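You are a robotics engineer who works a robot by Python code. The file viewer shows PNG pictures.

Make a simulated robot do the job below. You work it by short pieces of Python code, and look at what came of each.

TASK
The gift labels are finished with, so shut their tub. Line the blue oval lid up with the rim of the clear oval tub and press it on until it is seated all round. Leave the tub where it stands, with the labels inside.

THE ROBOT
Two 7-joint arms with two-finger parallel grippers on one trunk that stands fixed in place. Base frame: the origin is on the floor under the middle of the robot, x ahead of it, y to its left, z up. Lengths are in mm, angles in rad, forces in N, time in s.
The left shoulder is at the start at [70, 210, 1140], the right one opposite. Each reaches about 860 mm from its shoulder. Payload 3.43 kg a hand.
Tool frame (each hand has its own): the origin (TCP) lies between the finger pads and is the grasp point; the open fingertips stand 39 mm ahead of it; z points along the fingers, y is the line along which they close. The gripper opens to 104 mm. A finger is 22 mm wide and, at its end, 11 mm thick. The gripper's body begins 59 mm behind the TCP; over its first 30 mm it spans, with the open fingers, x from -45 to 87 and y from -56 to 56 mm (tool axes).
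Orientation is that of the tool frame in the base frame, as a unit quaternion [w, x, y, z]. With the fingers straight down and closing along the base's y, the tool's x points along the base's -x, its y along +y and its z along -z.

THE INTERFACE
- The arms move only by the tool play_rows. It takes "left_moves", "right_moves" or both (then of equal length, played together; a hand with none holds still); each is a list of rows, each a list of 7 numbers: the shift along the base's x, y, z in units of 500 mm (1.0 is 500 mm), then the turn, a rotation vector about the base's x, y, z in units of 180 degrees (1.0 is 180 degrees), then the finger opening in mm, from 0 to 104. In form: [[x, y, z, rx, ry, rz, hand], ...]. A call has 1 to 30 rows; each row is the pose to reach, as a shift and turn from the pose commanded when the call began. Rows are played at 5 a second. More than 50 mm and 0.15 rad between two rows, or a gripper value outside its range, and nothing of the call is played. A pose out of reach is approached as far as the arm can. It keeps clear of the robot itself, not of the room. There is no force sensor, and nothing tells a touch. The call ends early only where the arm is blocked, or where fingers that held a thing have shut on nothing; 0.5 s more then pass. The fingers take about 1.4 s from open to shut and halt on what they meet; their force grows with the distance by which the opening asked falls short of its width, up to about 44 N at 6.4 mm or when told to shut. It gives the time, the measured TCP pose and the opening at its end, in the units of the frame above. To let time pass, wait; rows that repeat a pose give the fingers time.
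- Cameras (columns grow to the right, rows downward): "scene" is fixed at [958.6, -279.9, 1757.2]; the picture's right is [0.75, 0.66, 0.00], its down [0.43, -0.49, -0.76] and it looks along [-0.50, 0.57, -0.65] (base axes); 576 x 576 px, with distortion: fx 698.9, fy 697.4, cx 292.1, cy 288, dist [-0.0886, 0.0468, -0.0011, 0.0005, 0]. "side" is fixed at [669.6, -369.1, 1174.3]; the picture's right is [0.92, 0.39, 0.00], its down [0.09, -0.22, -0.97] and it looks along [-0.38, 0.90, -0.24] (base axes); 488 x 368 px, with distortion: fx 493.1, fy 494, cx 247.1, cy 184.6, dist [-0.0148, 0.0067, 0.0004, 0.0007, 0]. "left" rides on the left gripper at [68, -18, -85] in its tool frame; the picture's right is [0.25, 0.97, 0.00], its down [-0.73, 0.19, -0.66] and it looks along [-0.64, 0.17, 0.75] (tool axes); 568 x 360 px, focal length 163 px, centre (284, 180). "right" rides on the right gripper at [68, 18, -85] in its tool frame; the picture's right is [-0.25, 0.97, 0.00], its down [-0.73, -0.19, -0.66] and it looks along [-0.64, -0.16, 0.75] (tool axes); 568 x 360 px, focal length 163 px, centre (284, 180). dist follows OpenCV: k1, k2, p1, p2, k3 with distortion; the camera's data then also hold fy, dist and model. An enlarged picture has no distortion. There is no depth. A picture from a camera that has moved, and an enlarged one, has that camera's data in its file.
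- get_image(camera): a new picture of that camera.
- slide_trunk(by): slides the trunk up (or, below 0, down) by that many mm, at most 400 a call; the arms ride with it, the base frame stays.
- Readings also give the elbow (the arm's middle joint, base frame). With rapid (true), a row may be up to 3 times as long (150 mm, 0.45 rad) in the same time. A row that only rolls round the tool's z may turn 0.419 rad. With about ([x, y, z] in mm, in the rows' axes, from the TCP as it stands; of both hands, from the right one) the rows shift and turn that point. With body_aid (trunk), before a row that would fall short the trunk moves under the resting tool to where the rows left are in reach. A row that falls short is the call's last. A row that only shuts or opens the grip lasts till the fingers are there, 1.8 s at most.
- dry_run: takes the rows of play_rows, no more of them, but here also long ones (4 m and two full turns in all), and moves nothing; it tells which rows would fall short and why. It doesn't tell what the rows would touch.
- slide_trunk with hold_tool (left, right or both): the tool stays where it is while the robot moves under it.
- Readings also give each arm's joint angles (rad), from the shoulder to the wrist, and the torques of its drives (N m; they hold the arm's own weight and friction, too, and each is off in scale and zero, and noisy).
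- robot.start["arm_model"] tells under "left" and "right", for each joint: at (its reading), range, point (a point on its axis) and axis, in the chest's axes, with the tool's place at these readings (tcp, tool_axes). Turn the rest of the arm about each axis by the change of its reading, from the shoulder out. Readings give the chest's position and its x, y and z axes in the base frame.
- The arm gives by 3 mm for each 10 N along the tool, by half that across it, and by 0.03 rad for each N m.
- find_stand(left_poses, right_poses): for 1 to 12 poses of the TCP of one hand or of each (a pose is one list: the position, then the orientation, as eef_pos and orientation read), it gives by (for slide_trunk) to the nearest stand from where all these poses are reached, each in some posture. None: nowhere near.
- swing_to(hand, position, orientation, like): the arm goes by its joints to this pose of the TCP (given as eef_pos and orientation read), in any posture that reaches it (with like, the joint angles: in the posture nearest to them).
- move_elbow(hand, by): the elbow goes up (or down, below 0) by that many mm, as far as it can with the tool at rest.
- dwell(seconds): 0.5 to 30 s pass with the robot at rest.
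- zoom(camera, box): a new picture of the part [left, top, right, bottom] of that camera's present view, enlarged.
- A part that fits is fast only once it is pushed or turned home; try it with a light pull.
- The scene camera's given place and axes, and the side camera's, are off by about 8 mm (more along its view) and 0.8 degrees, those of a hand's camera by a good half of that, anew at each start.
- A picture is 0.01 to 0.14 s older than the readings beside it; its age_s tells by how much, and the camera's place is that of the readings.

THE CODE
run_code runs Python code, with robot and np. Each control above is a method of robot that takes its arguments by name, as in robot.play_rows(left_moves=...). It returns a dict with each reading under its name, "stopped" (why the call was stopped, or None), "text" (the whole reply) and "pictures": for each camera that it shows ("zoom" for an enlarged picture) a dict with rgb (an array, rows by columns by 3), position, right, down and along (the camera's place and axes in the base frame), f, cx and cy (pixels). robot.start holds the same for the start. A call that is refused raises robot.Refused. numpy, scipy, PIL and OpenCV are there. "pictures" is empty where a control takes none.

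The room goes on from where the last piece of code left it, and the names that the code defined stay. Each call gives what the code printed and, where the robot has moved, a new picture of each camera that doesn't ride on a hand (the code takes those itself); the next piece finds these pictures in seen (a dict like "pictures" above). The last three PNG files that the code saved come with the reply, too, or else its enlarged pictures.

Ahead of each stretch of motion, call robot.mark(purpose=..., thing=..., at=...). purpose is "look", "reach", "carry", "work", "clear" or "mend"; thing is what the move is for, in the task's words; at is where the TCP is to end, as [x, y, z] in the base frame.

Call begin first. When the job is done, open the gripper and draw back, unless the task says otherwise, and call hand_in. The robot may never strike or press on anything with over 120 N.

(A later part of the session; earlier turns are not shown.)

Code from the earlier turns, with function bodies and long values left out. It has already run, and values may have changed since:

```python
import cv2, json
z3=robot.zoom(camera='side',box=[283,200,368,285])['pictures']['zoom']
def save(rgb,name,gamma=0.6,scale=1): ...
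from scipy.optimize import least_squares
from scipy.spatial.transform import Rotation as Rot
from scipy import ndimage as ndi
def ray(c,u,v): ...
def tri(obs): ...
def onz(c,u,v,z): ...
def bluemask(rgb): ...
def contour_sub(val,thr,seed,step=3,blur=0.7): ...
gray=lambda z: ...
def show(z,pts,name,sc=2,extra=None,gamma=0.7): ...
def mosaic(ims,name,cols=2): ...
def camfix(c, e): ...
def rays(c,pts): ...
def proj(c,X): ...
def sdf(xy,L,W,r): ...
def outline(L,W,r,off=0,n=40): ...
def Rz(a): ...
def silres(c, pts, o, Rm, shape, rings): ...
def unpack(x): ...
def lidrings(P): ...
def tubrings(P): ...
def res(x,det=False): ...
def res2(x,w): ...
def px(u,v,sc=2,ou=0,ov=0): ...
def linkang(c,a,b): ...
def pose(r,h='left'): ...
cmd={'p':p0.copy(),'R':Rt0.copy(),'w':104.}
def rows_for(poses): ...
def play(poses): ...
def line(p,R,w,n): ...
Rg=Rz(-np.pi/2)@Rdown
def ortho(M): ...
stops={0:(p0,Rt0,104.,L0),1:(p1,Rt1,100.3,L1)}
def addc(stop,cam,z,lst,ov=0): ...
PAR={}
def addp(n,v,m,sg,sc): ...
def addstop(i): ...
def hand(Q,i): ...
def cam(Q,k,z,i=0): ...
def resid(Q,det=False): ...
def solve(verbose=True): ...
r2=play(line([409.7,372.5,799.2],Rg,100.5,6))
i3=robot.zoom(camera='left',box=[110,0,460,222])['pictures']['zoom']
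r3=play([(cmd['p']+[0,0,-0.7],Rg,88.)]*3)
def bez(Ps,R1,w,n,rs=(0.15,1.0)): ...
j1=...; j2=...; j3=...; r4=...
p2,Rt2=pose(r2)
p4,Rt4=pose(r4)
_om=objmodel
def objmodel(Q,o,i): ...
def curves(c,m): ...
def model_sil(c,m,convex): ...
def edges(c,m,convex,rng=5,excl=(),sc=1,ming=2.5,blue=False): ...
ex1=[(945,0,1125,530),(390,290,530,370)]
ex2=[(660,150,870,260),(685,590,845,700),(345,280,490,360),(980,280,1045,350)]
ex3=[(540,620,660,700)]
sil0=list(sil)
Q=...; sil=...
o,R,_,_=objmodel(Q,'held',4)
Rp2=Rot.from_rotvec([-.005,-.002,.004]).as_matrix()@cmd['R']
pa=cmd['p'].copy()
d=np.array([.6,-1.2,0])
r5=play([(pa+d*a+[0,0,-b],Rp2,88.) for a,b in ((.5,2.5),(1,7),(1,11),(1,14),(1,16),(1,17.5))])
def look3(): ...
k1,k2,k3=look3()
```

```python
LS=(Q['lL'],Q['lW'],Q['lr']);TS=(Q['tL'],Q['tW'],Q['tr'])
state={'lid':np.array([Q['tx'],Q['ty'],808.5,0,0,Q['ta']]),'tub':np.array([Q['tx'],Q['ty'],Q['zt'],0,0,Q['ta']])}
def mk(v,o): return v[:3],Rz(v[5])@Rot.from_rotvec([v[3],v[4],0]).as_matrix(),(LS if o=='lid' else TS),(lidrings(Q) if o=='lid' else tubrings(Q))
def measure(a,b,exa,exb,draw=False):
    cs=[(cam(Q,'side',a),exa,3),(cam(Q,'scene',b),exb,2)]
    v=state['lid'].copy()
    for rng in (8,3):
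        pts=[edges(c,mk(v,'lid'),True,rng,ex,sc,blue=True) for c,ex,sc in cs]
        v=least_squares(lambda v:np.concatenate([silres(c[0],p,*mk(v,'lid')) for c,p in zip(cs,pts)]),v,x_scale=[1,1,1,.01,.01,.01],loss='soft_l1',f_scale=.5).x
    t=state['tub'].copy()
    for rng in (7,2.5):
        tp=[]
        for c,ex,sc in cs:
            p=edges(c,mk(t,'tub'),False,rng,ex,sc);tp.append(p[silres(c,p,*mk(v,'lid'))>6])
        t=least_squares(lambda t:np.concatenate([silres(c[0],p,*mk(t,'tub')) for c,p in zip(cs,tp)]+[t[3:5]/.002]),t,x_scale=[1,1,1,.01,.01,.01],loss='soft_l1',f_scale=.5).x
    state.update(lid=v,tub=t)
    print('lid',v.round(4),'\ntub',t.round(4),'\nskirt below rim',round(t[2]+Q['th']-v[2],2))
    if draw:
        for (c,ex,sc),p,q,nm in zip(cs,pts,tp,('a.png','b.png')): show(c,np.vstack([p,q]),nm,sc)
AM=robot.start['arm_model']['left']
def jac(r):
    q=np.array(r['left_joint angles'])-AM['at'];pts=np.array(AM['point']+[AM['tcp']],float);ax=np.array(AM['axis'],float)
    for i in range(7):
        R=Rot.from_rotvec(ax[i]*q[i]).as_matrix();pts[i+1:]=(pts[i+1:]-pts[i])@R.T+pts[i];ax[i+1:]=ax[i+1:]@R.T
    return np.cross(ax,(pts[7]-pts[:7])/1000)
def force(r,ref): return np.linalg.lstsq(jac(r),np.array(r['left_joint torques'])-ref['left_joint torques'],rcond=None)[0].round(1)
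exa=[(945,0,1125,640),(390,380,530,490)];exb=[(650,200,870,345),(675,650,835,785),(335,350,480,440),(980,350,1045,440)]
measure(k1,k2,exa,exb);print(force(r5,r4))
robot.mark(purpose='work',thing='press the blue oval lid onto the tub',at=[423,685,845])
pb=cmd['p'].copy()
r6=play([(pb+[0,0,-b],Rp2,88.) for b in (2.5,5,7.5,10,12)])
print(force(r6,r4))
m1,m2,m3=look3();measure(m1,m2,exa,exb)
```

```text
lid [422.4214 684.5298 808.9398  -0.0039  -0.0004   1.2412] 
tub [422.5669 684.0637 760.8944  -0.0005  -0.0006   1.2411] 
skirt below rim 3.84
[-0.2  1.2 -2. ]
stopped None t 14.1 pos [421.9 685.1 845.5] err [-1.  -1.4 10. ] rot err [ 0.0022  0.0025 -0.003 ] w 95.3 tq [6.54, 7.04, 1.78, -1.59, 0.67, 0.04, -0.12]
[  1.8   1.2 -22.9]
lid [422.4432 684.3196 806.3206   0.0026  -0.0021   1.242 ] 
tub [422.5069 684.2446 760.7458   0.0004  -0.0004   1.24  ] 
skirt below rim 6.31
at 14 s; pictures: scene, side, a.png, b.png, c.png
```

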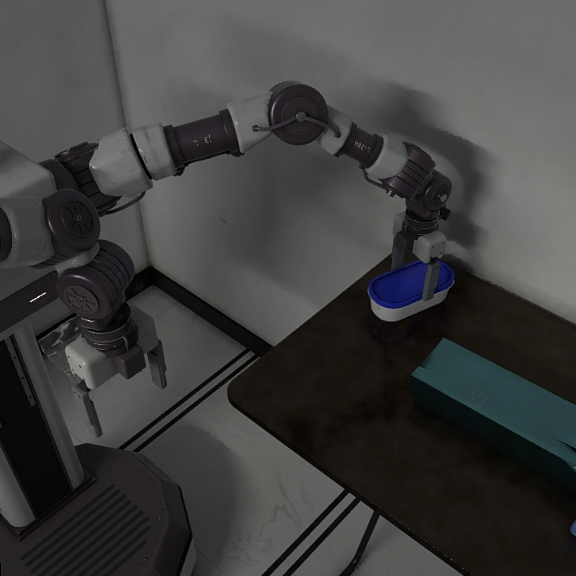

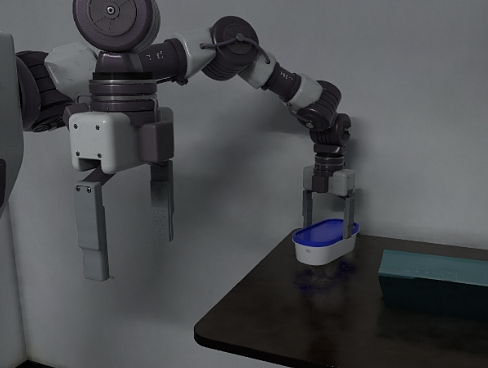

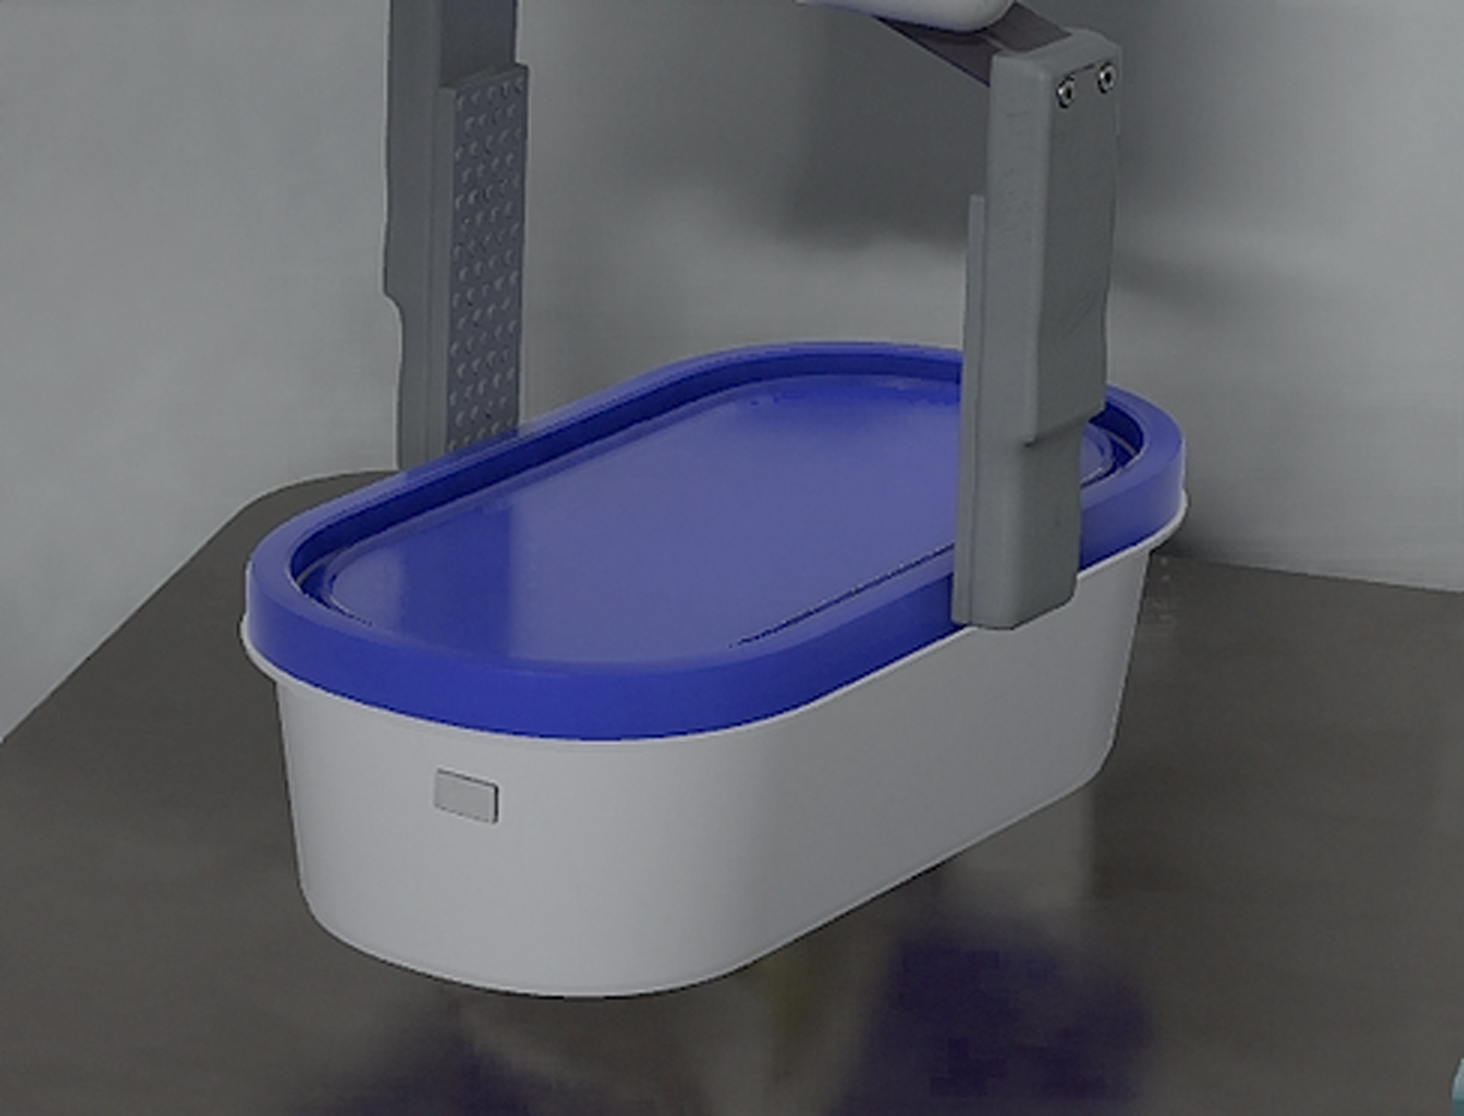

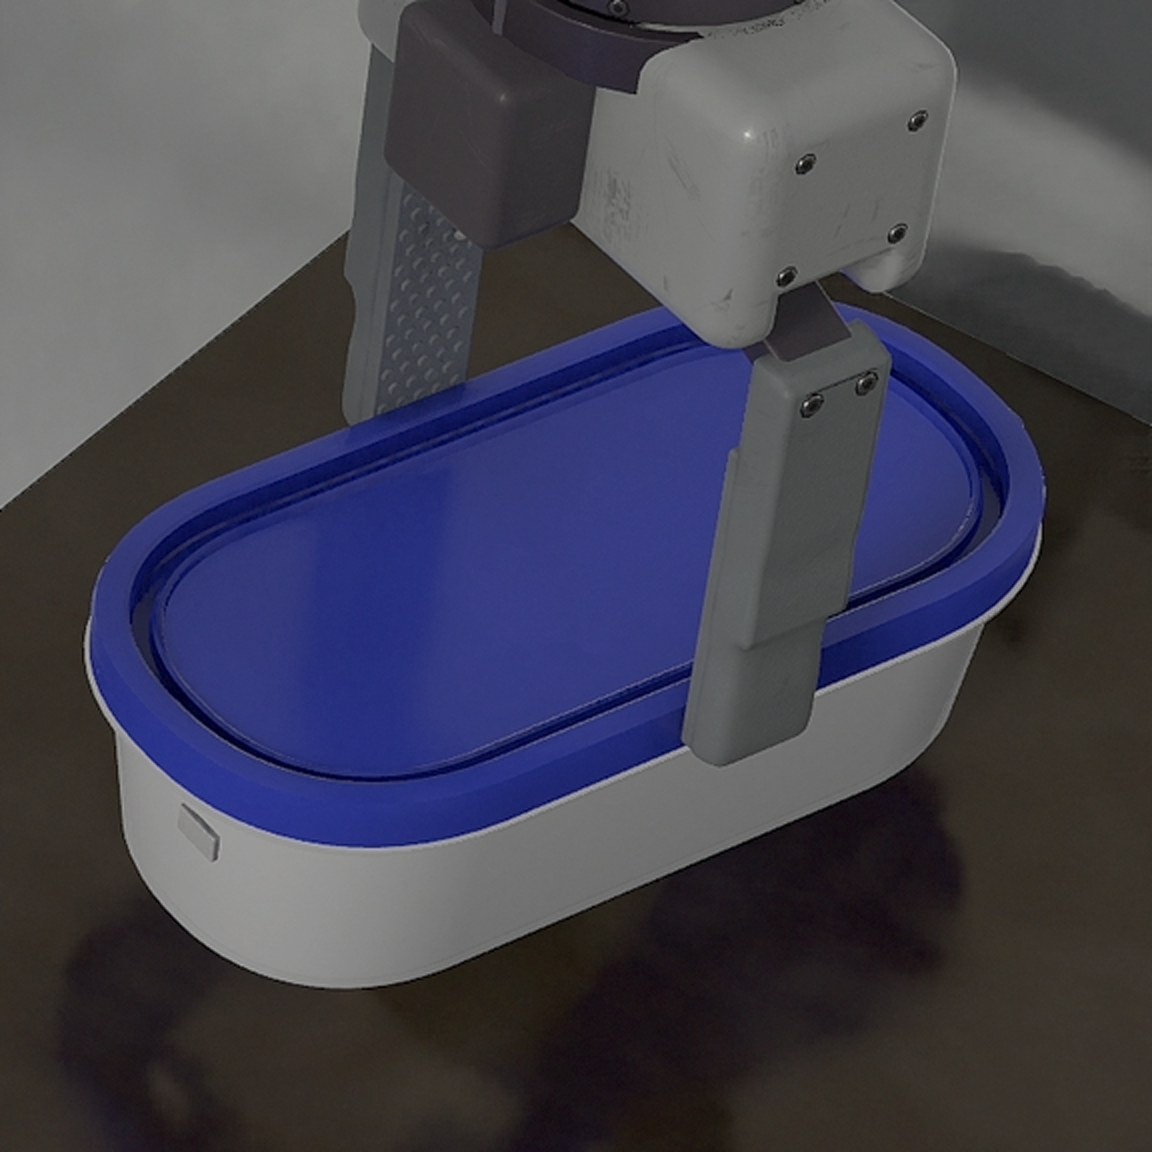

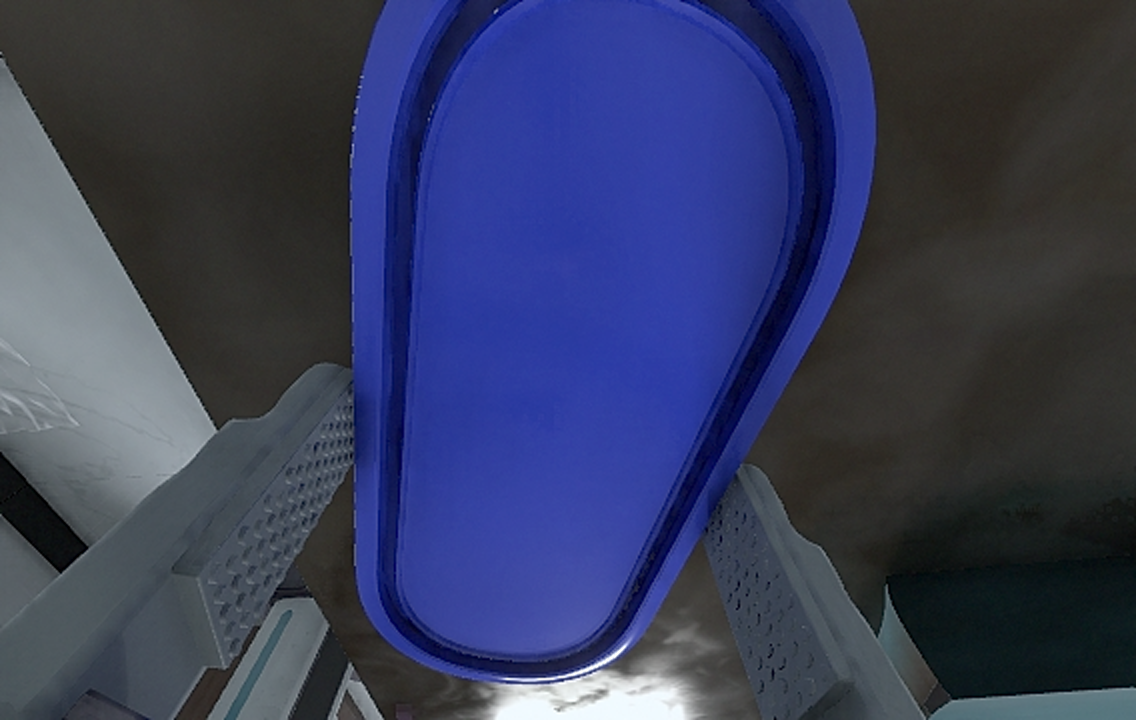

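```python
r7=play([(pb+[0,0,-b],Rp2,88.) for b in (14.5,17,18.5)])
print(force(r7,r4))
n1,n2,n3=look3();measure(n1,n2,exa,exb)
```

```text
stopped None t 15.0 pos [422.  684.8 845.3] err [-0.9 -1.7 16.3] rot err [ 0.0078  0.0015 -0.003 ] w 95.3 tq [1.95, 4.69, 2.33, 2.14, 1.27, 0.13, -0.1]
[  4.1  -0.1 -38.2]
lid [422.5802 684.182  806.2336   0.0033  -0.0024   1.242 ] 
tub [422.5627 684.1282 760.6684   0.0025  -0.0001   1.2401] 
skirt below rim 6.32
at 15 s; pictures: scene, side, a.png, b.png, c.png
```

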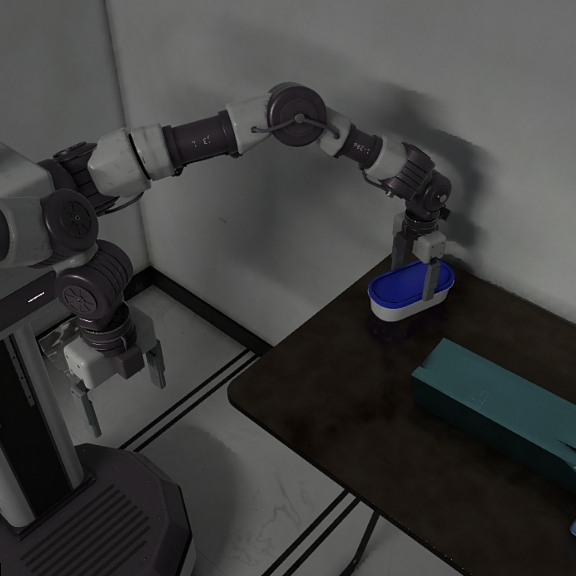

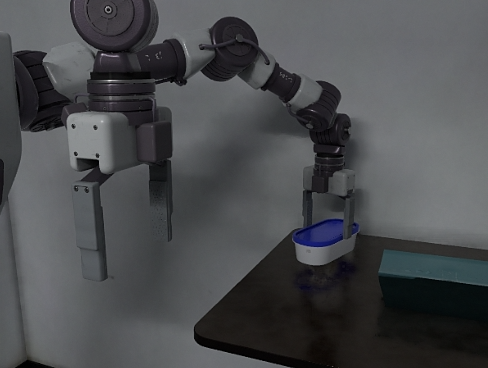

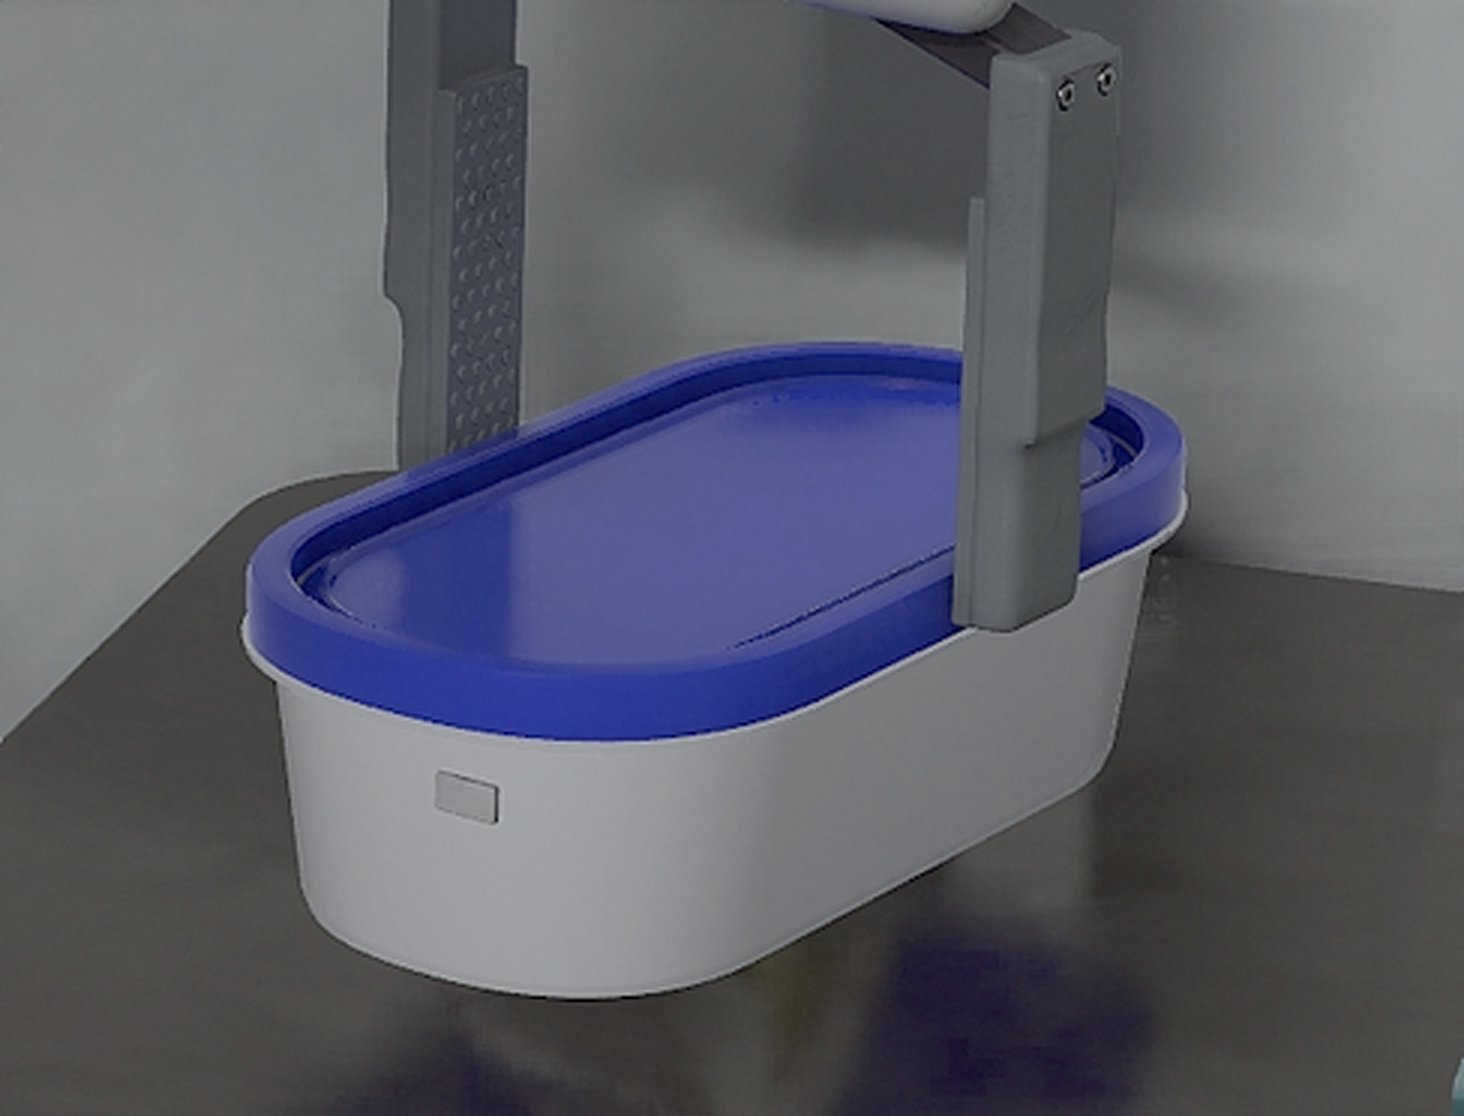

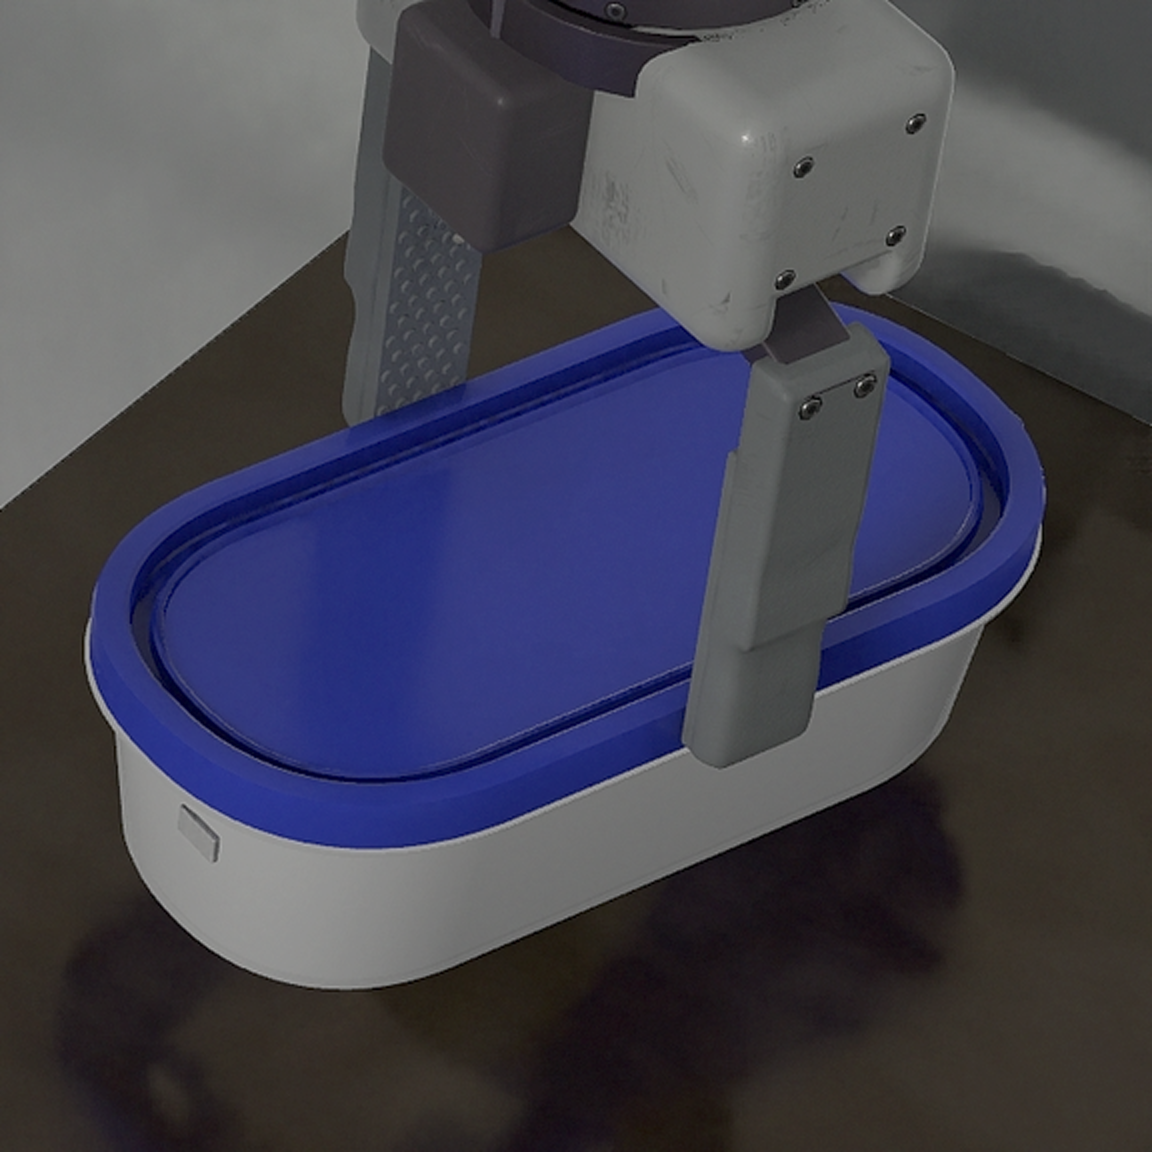

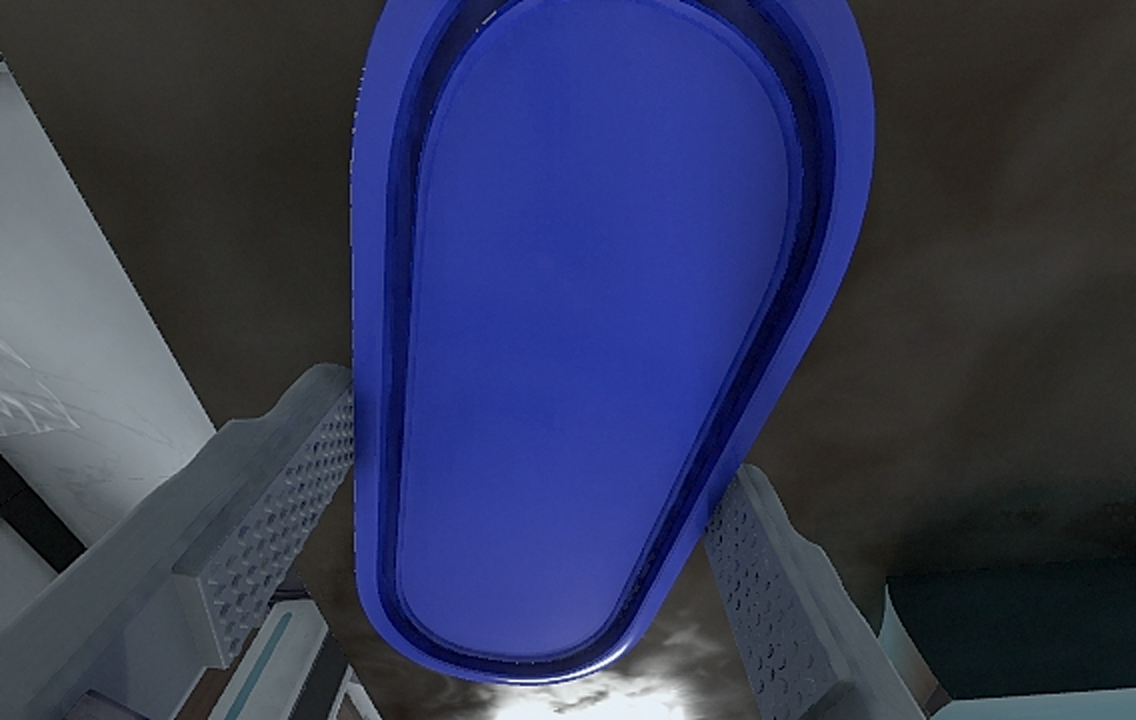

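```python
robot.mark(purpose='work',thing='light pull on the blue oval lid to check it holds',at=[422,685,849])
r8=play([(pb+[0,0,-b],Rp2,88.) for b in (15,10,5,2,0,-0.8)])
print(force(r8,r4))
o1,o2,o3=look3();state['tub'][2]+=2;state['lid'][2]+=3;measure(o1,o2,exa,exb)
```

```text
stopped None t 16.5 pos [422.1 684.9 850. ] err [-0.8 -1.6  1.7] rot err [-0.0031 -0.0038 -0.003 ] w 95.3 tq [13.57, 11.57, 1.74, -5.93, 0.09, -0.01, -0.19]
[-1.   0.6 -0.4]
lid [422.1973 684.7154 809.6409  -0.0038   0.0047   1.2412] 
tub [422.4009 684.2685 764.1847  -0.0002   0.0049   1.2383] 
skirt below rim 6.43
at 16 s; pictures: scene, side, a.png, b.png, c.png
```

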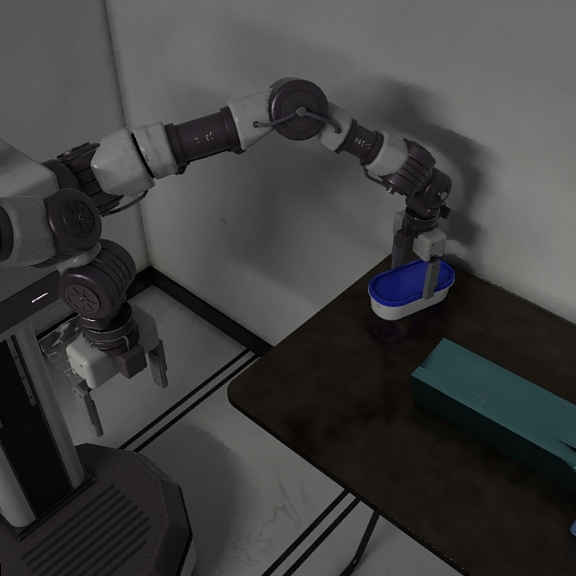

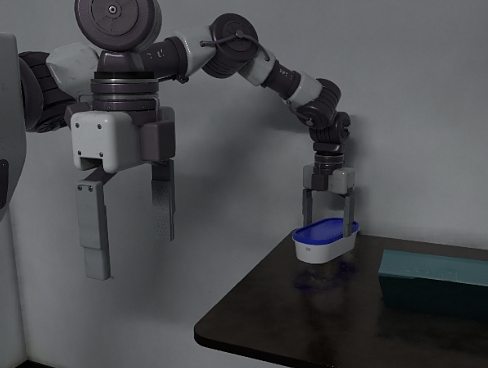

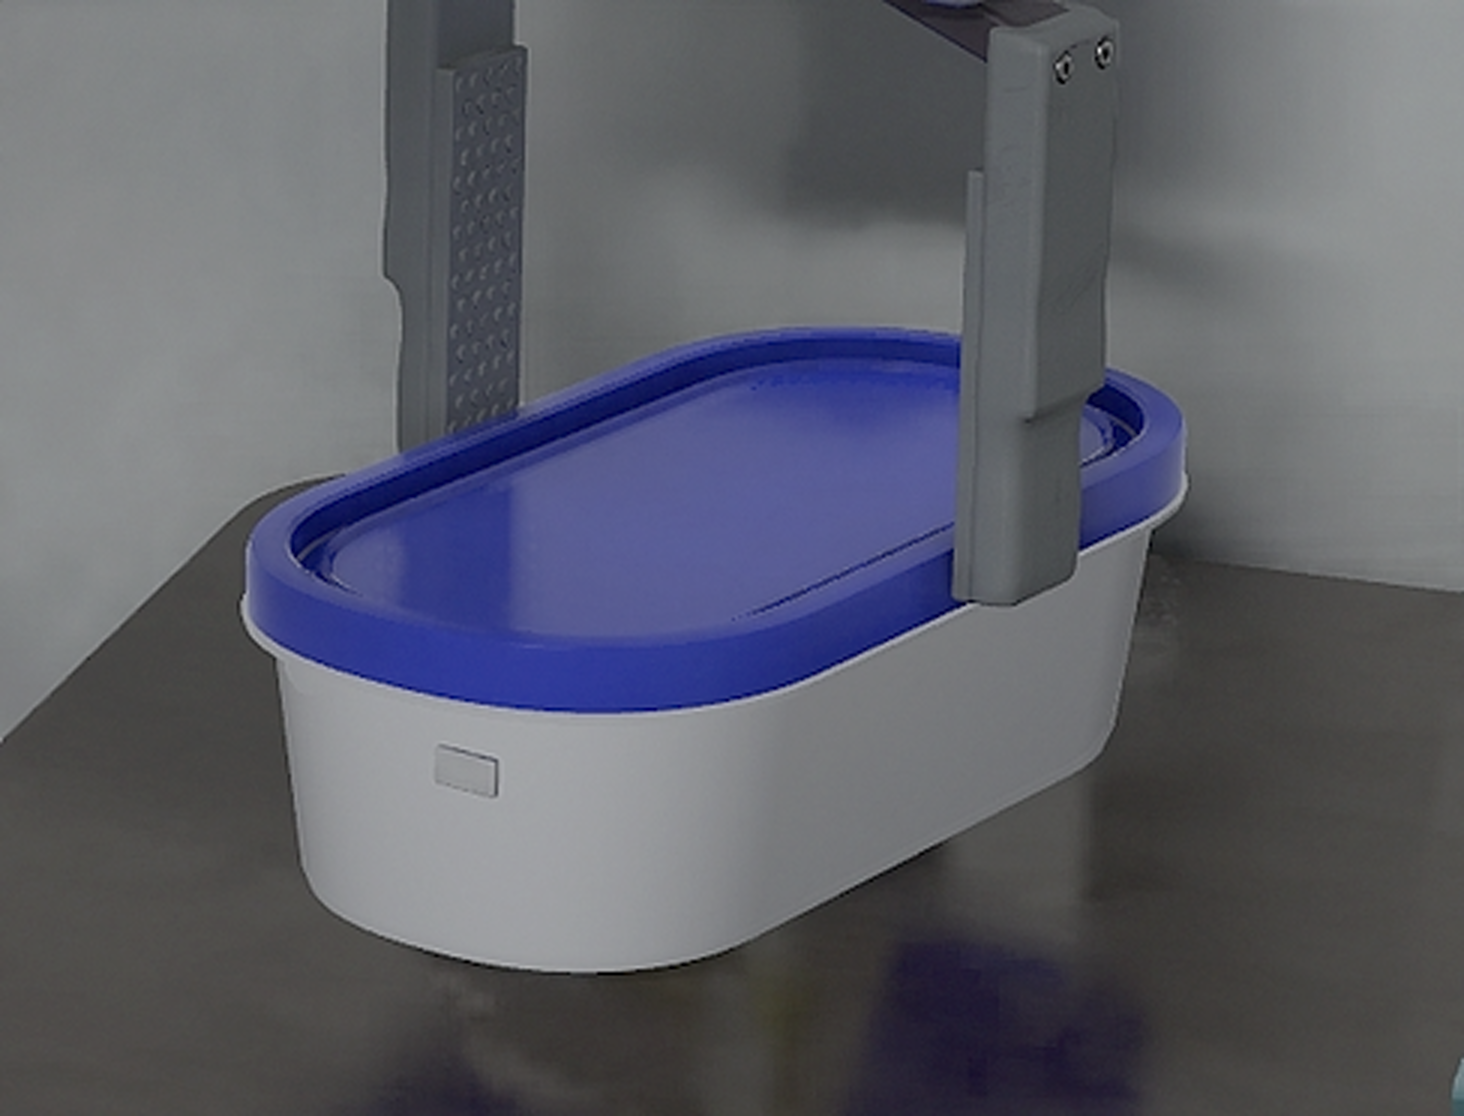

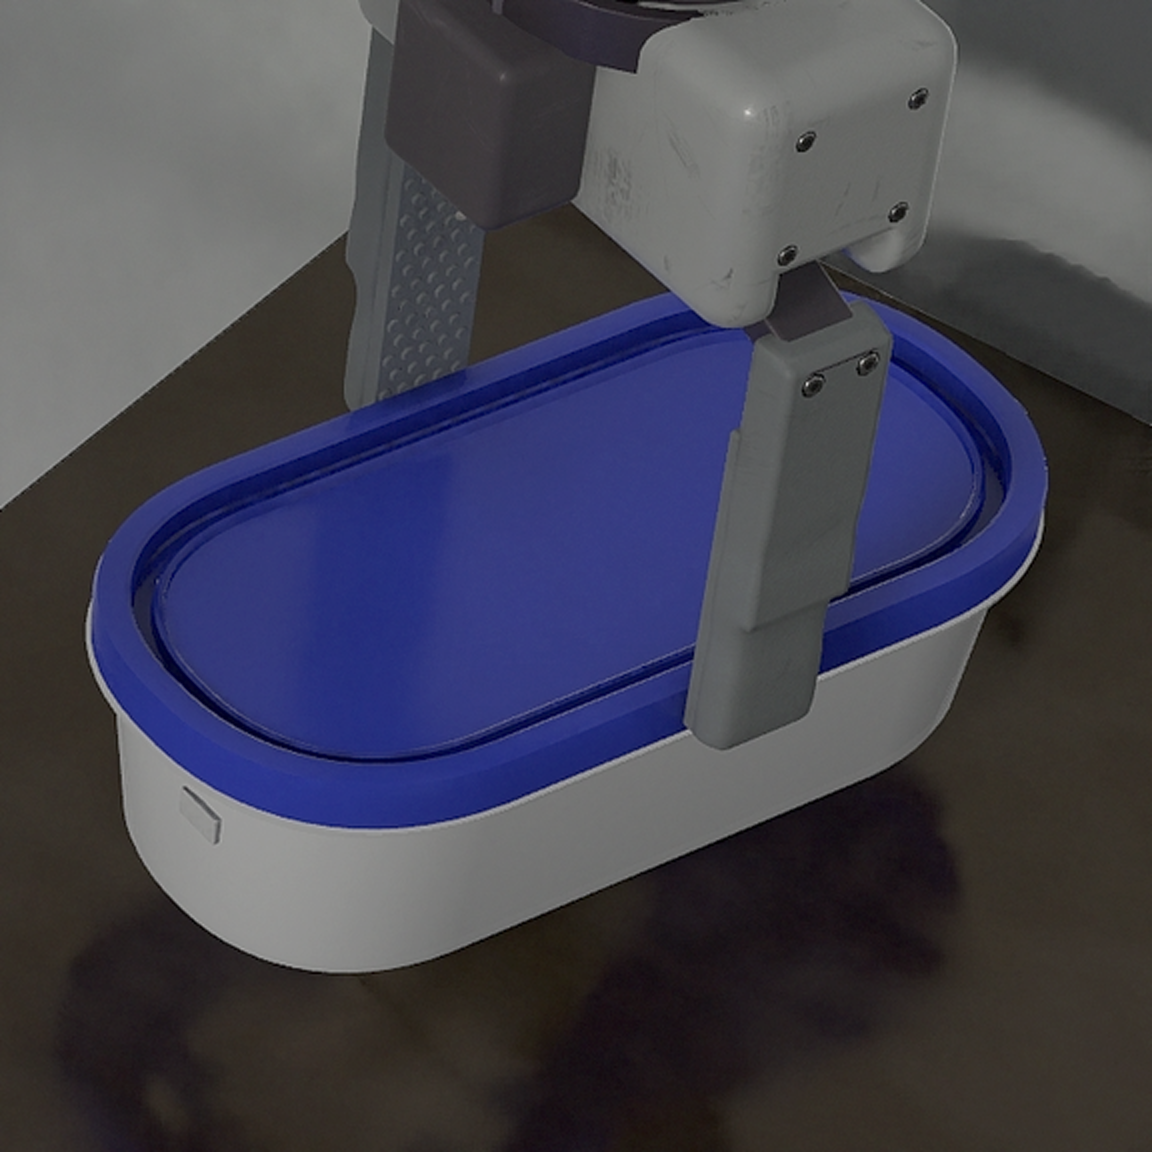

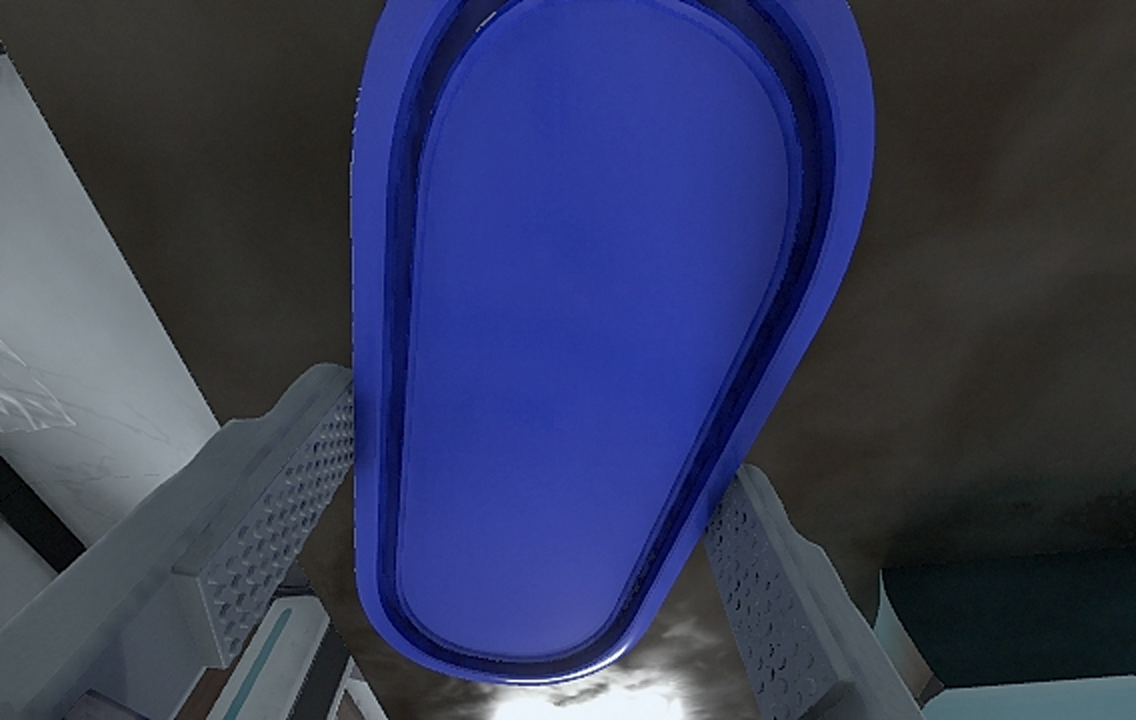

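```python
robot.mark(purpose='carry',thing='closed tub back onto its spot',at=[422,685,846])
r9=play([(pb+[0,0,-b],Rp2,88.) for b in (1.2,3.0)])
robot.mark(purpose='clear',thing='blue oval lid',at=[400,600,990])
ps=cmd['p'].copy()
r10=play([(ps,Rp2,104.)]+bez([ps,ps+[0,0,90],ps+[0,0,130],[400,600,990]],Rp2,104.,10))
q1,q2,q3=look3();state['tub'][2]-=3.4;state['lid'][2]-=3.4;measure(q1,q2,[],[(980,350,1045,440)])
```

```text
stopped None t 17.1 pos [423.3 684.2 846.4] err [ 0.4 -2.3  1.9] rot err [ 0.0041 -0.0036 -0.0018] w 95.3 tq [11.92, 10.92, 1.94, -5.37, 0.23, -0.2, -0.17]
stopped None t 19.9 pos [399.2 597.1 991.1] err [-0.8 -2.9  1.1] rot err [ 0.0017 -0.0003 -0.0018] w 104.3 tq [10.82, 17.24, 4.34, -5.39, 0.04, 0.05, -0.18]
lid [422.2123 684.1468 806.4843   0.0048  -0.0012   1.24  ] 
tub [422.1891 684.1288 760.8169   0.0008   0.0003   1.2391] 
skirt below rim 6.22
at 20 s; pictures: scene, side, a.png, b.png, c.png
```

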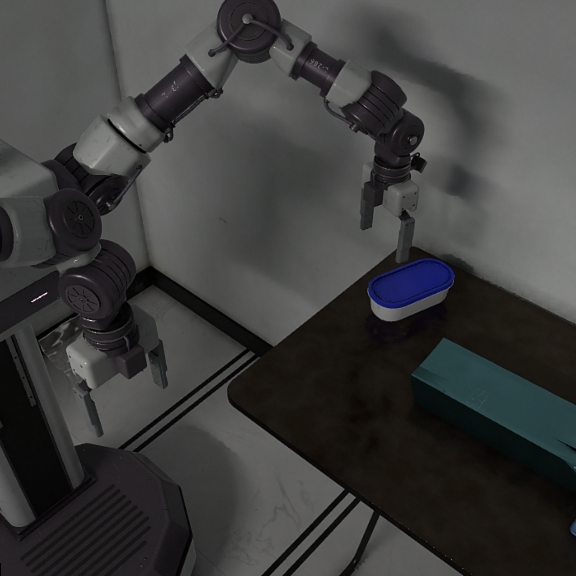

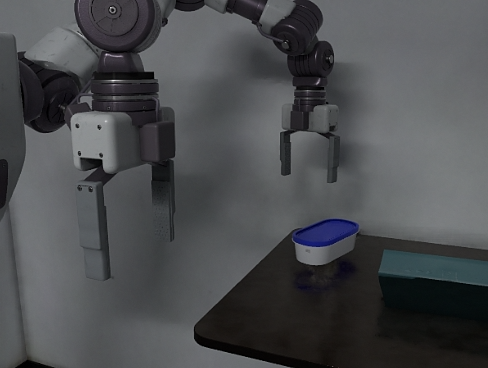

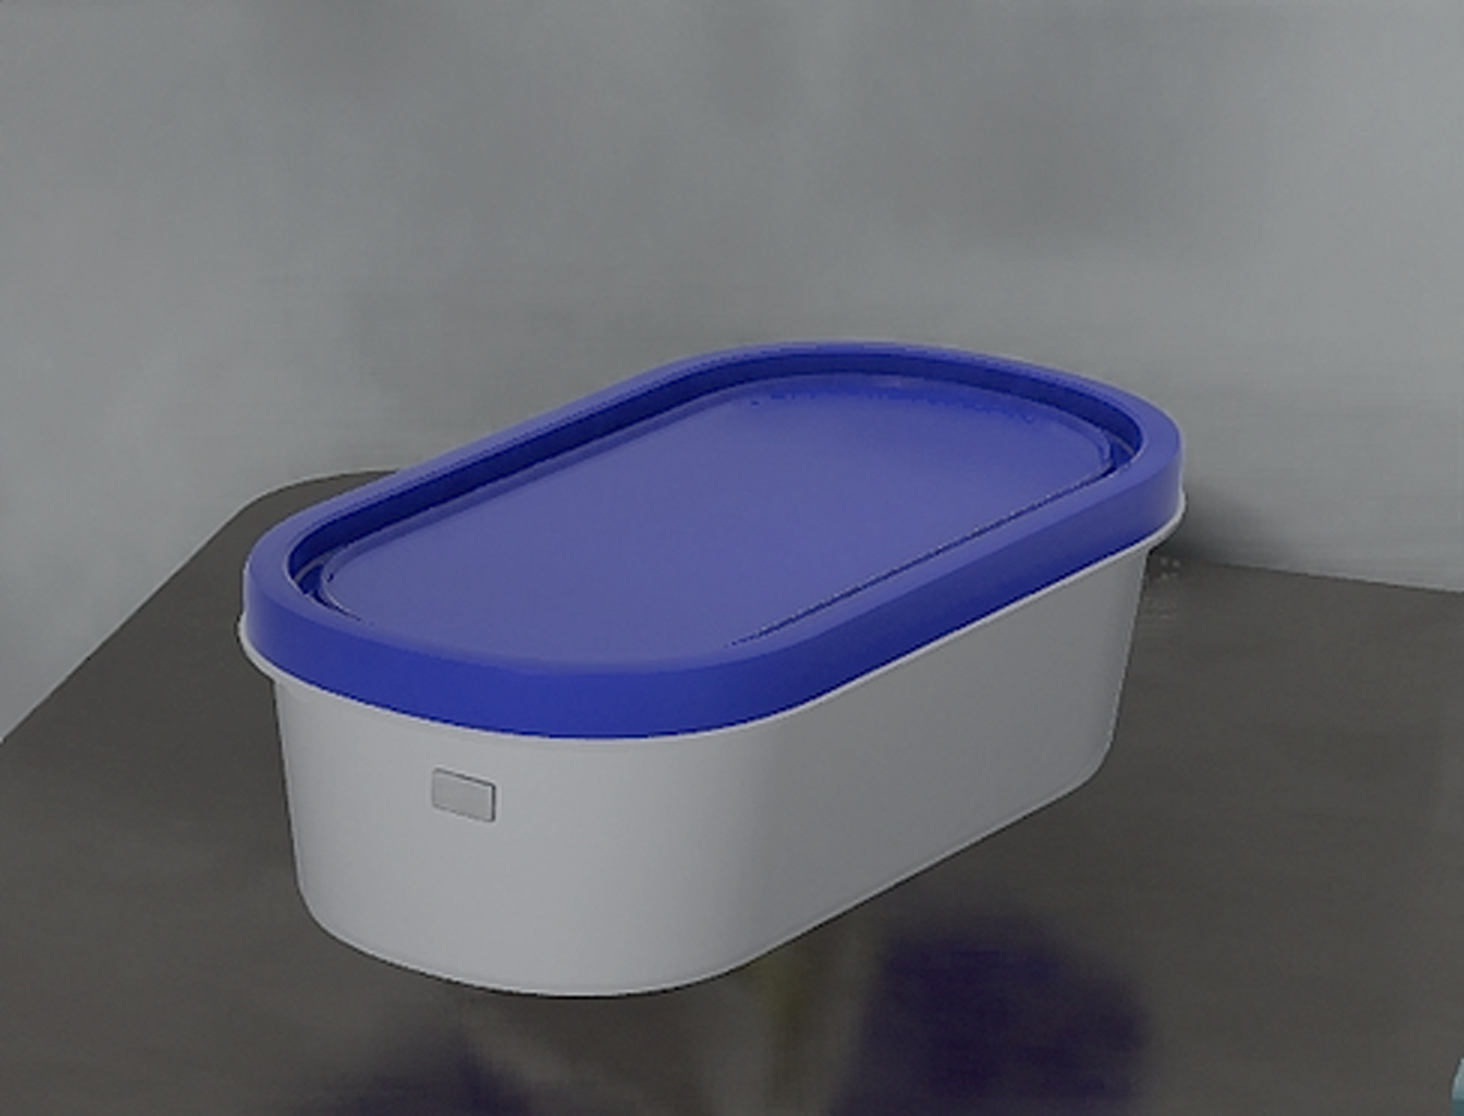

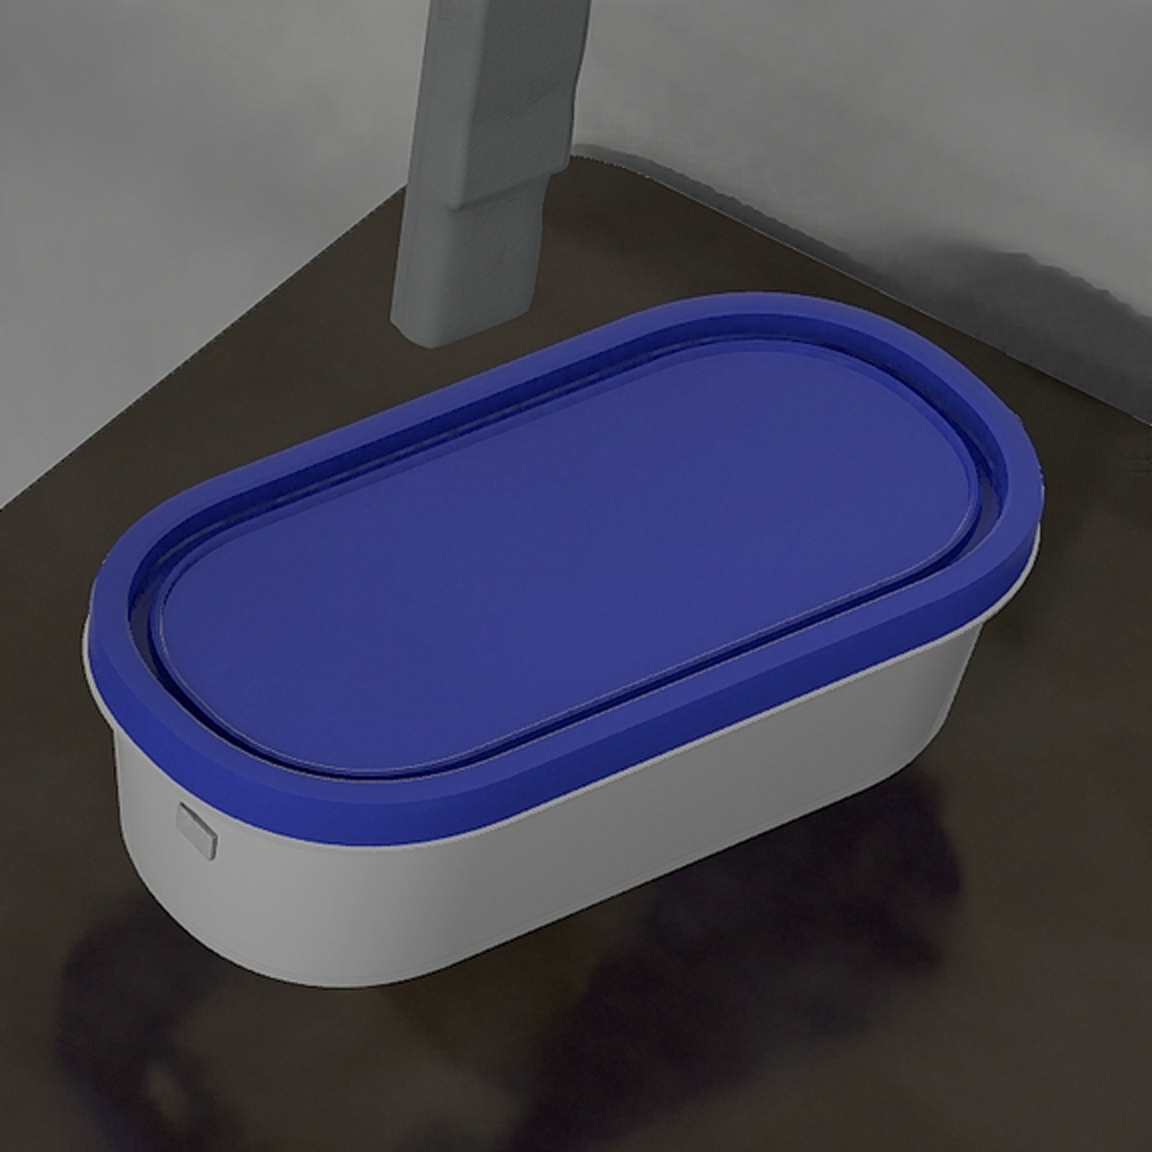

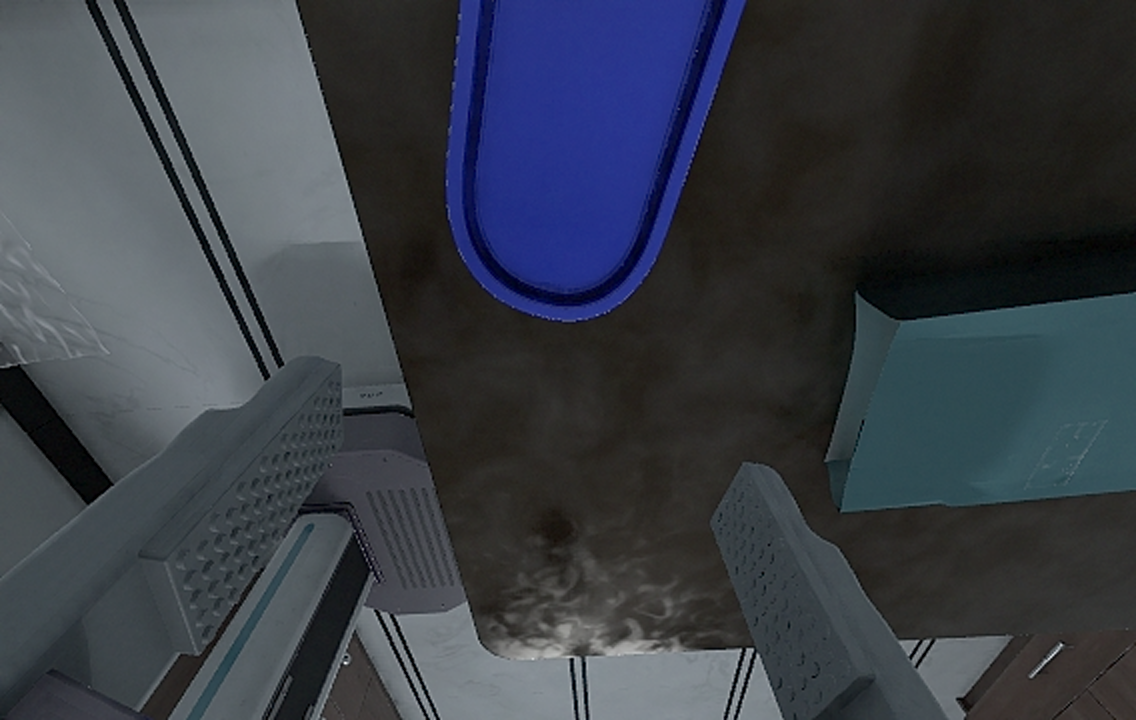

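Request:
hand_in()

```text
Handed in.
```

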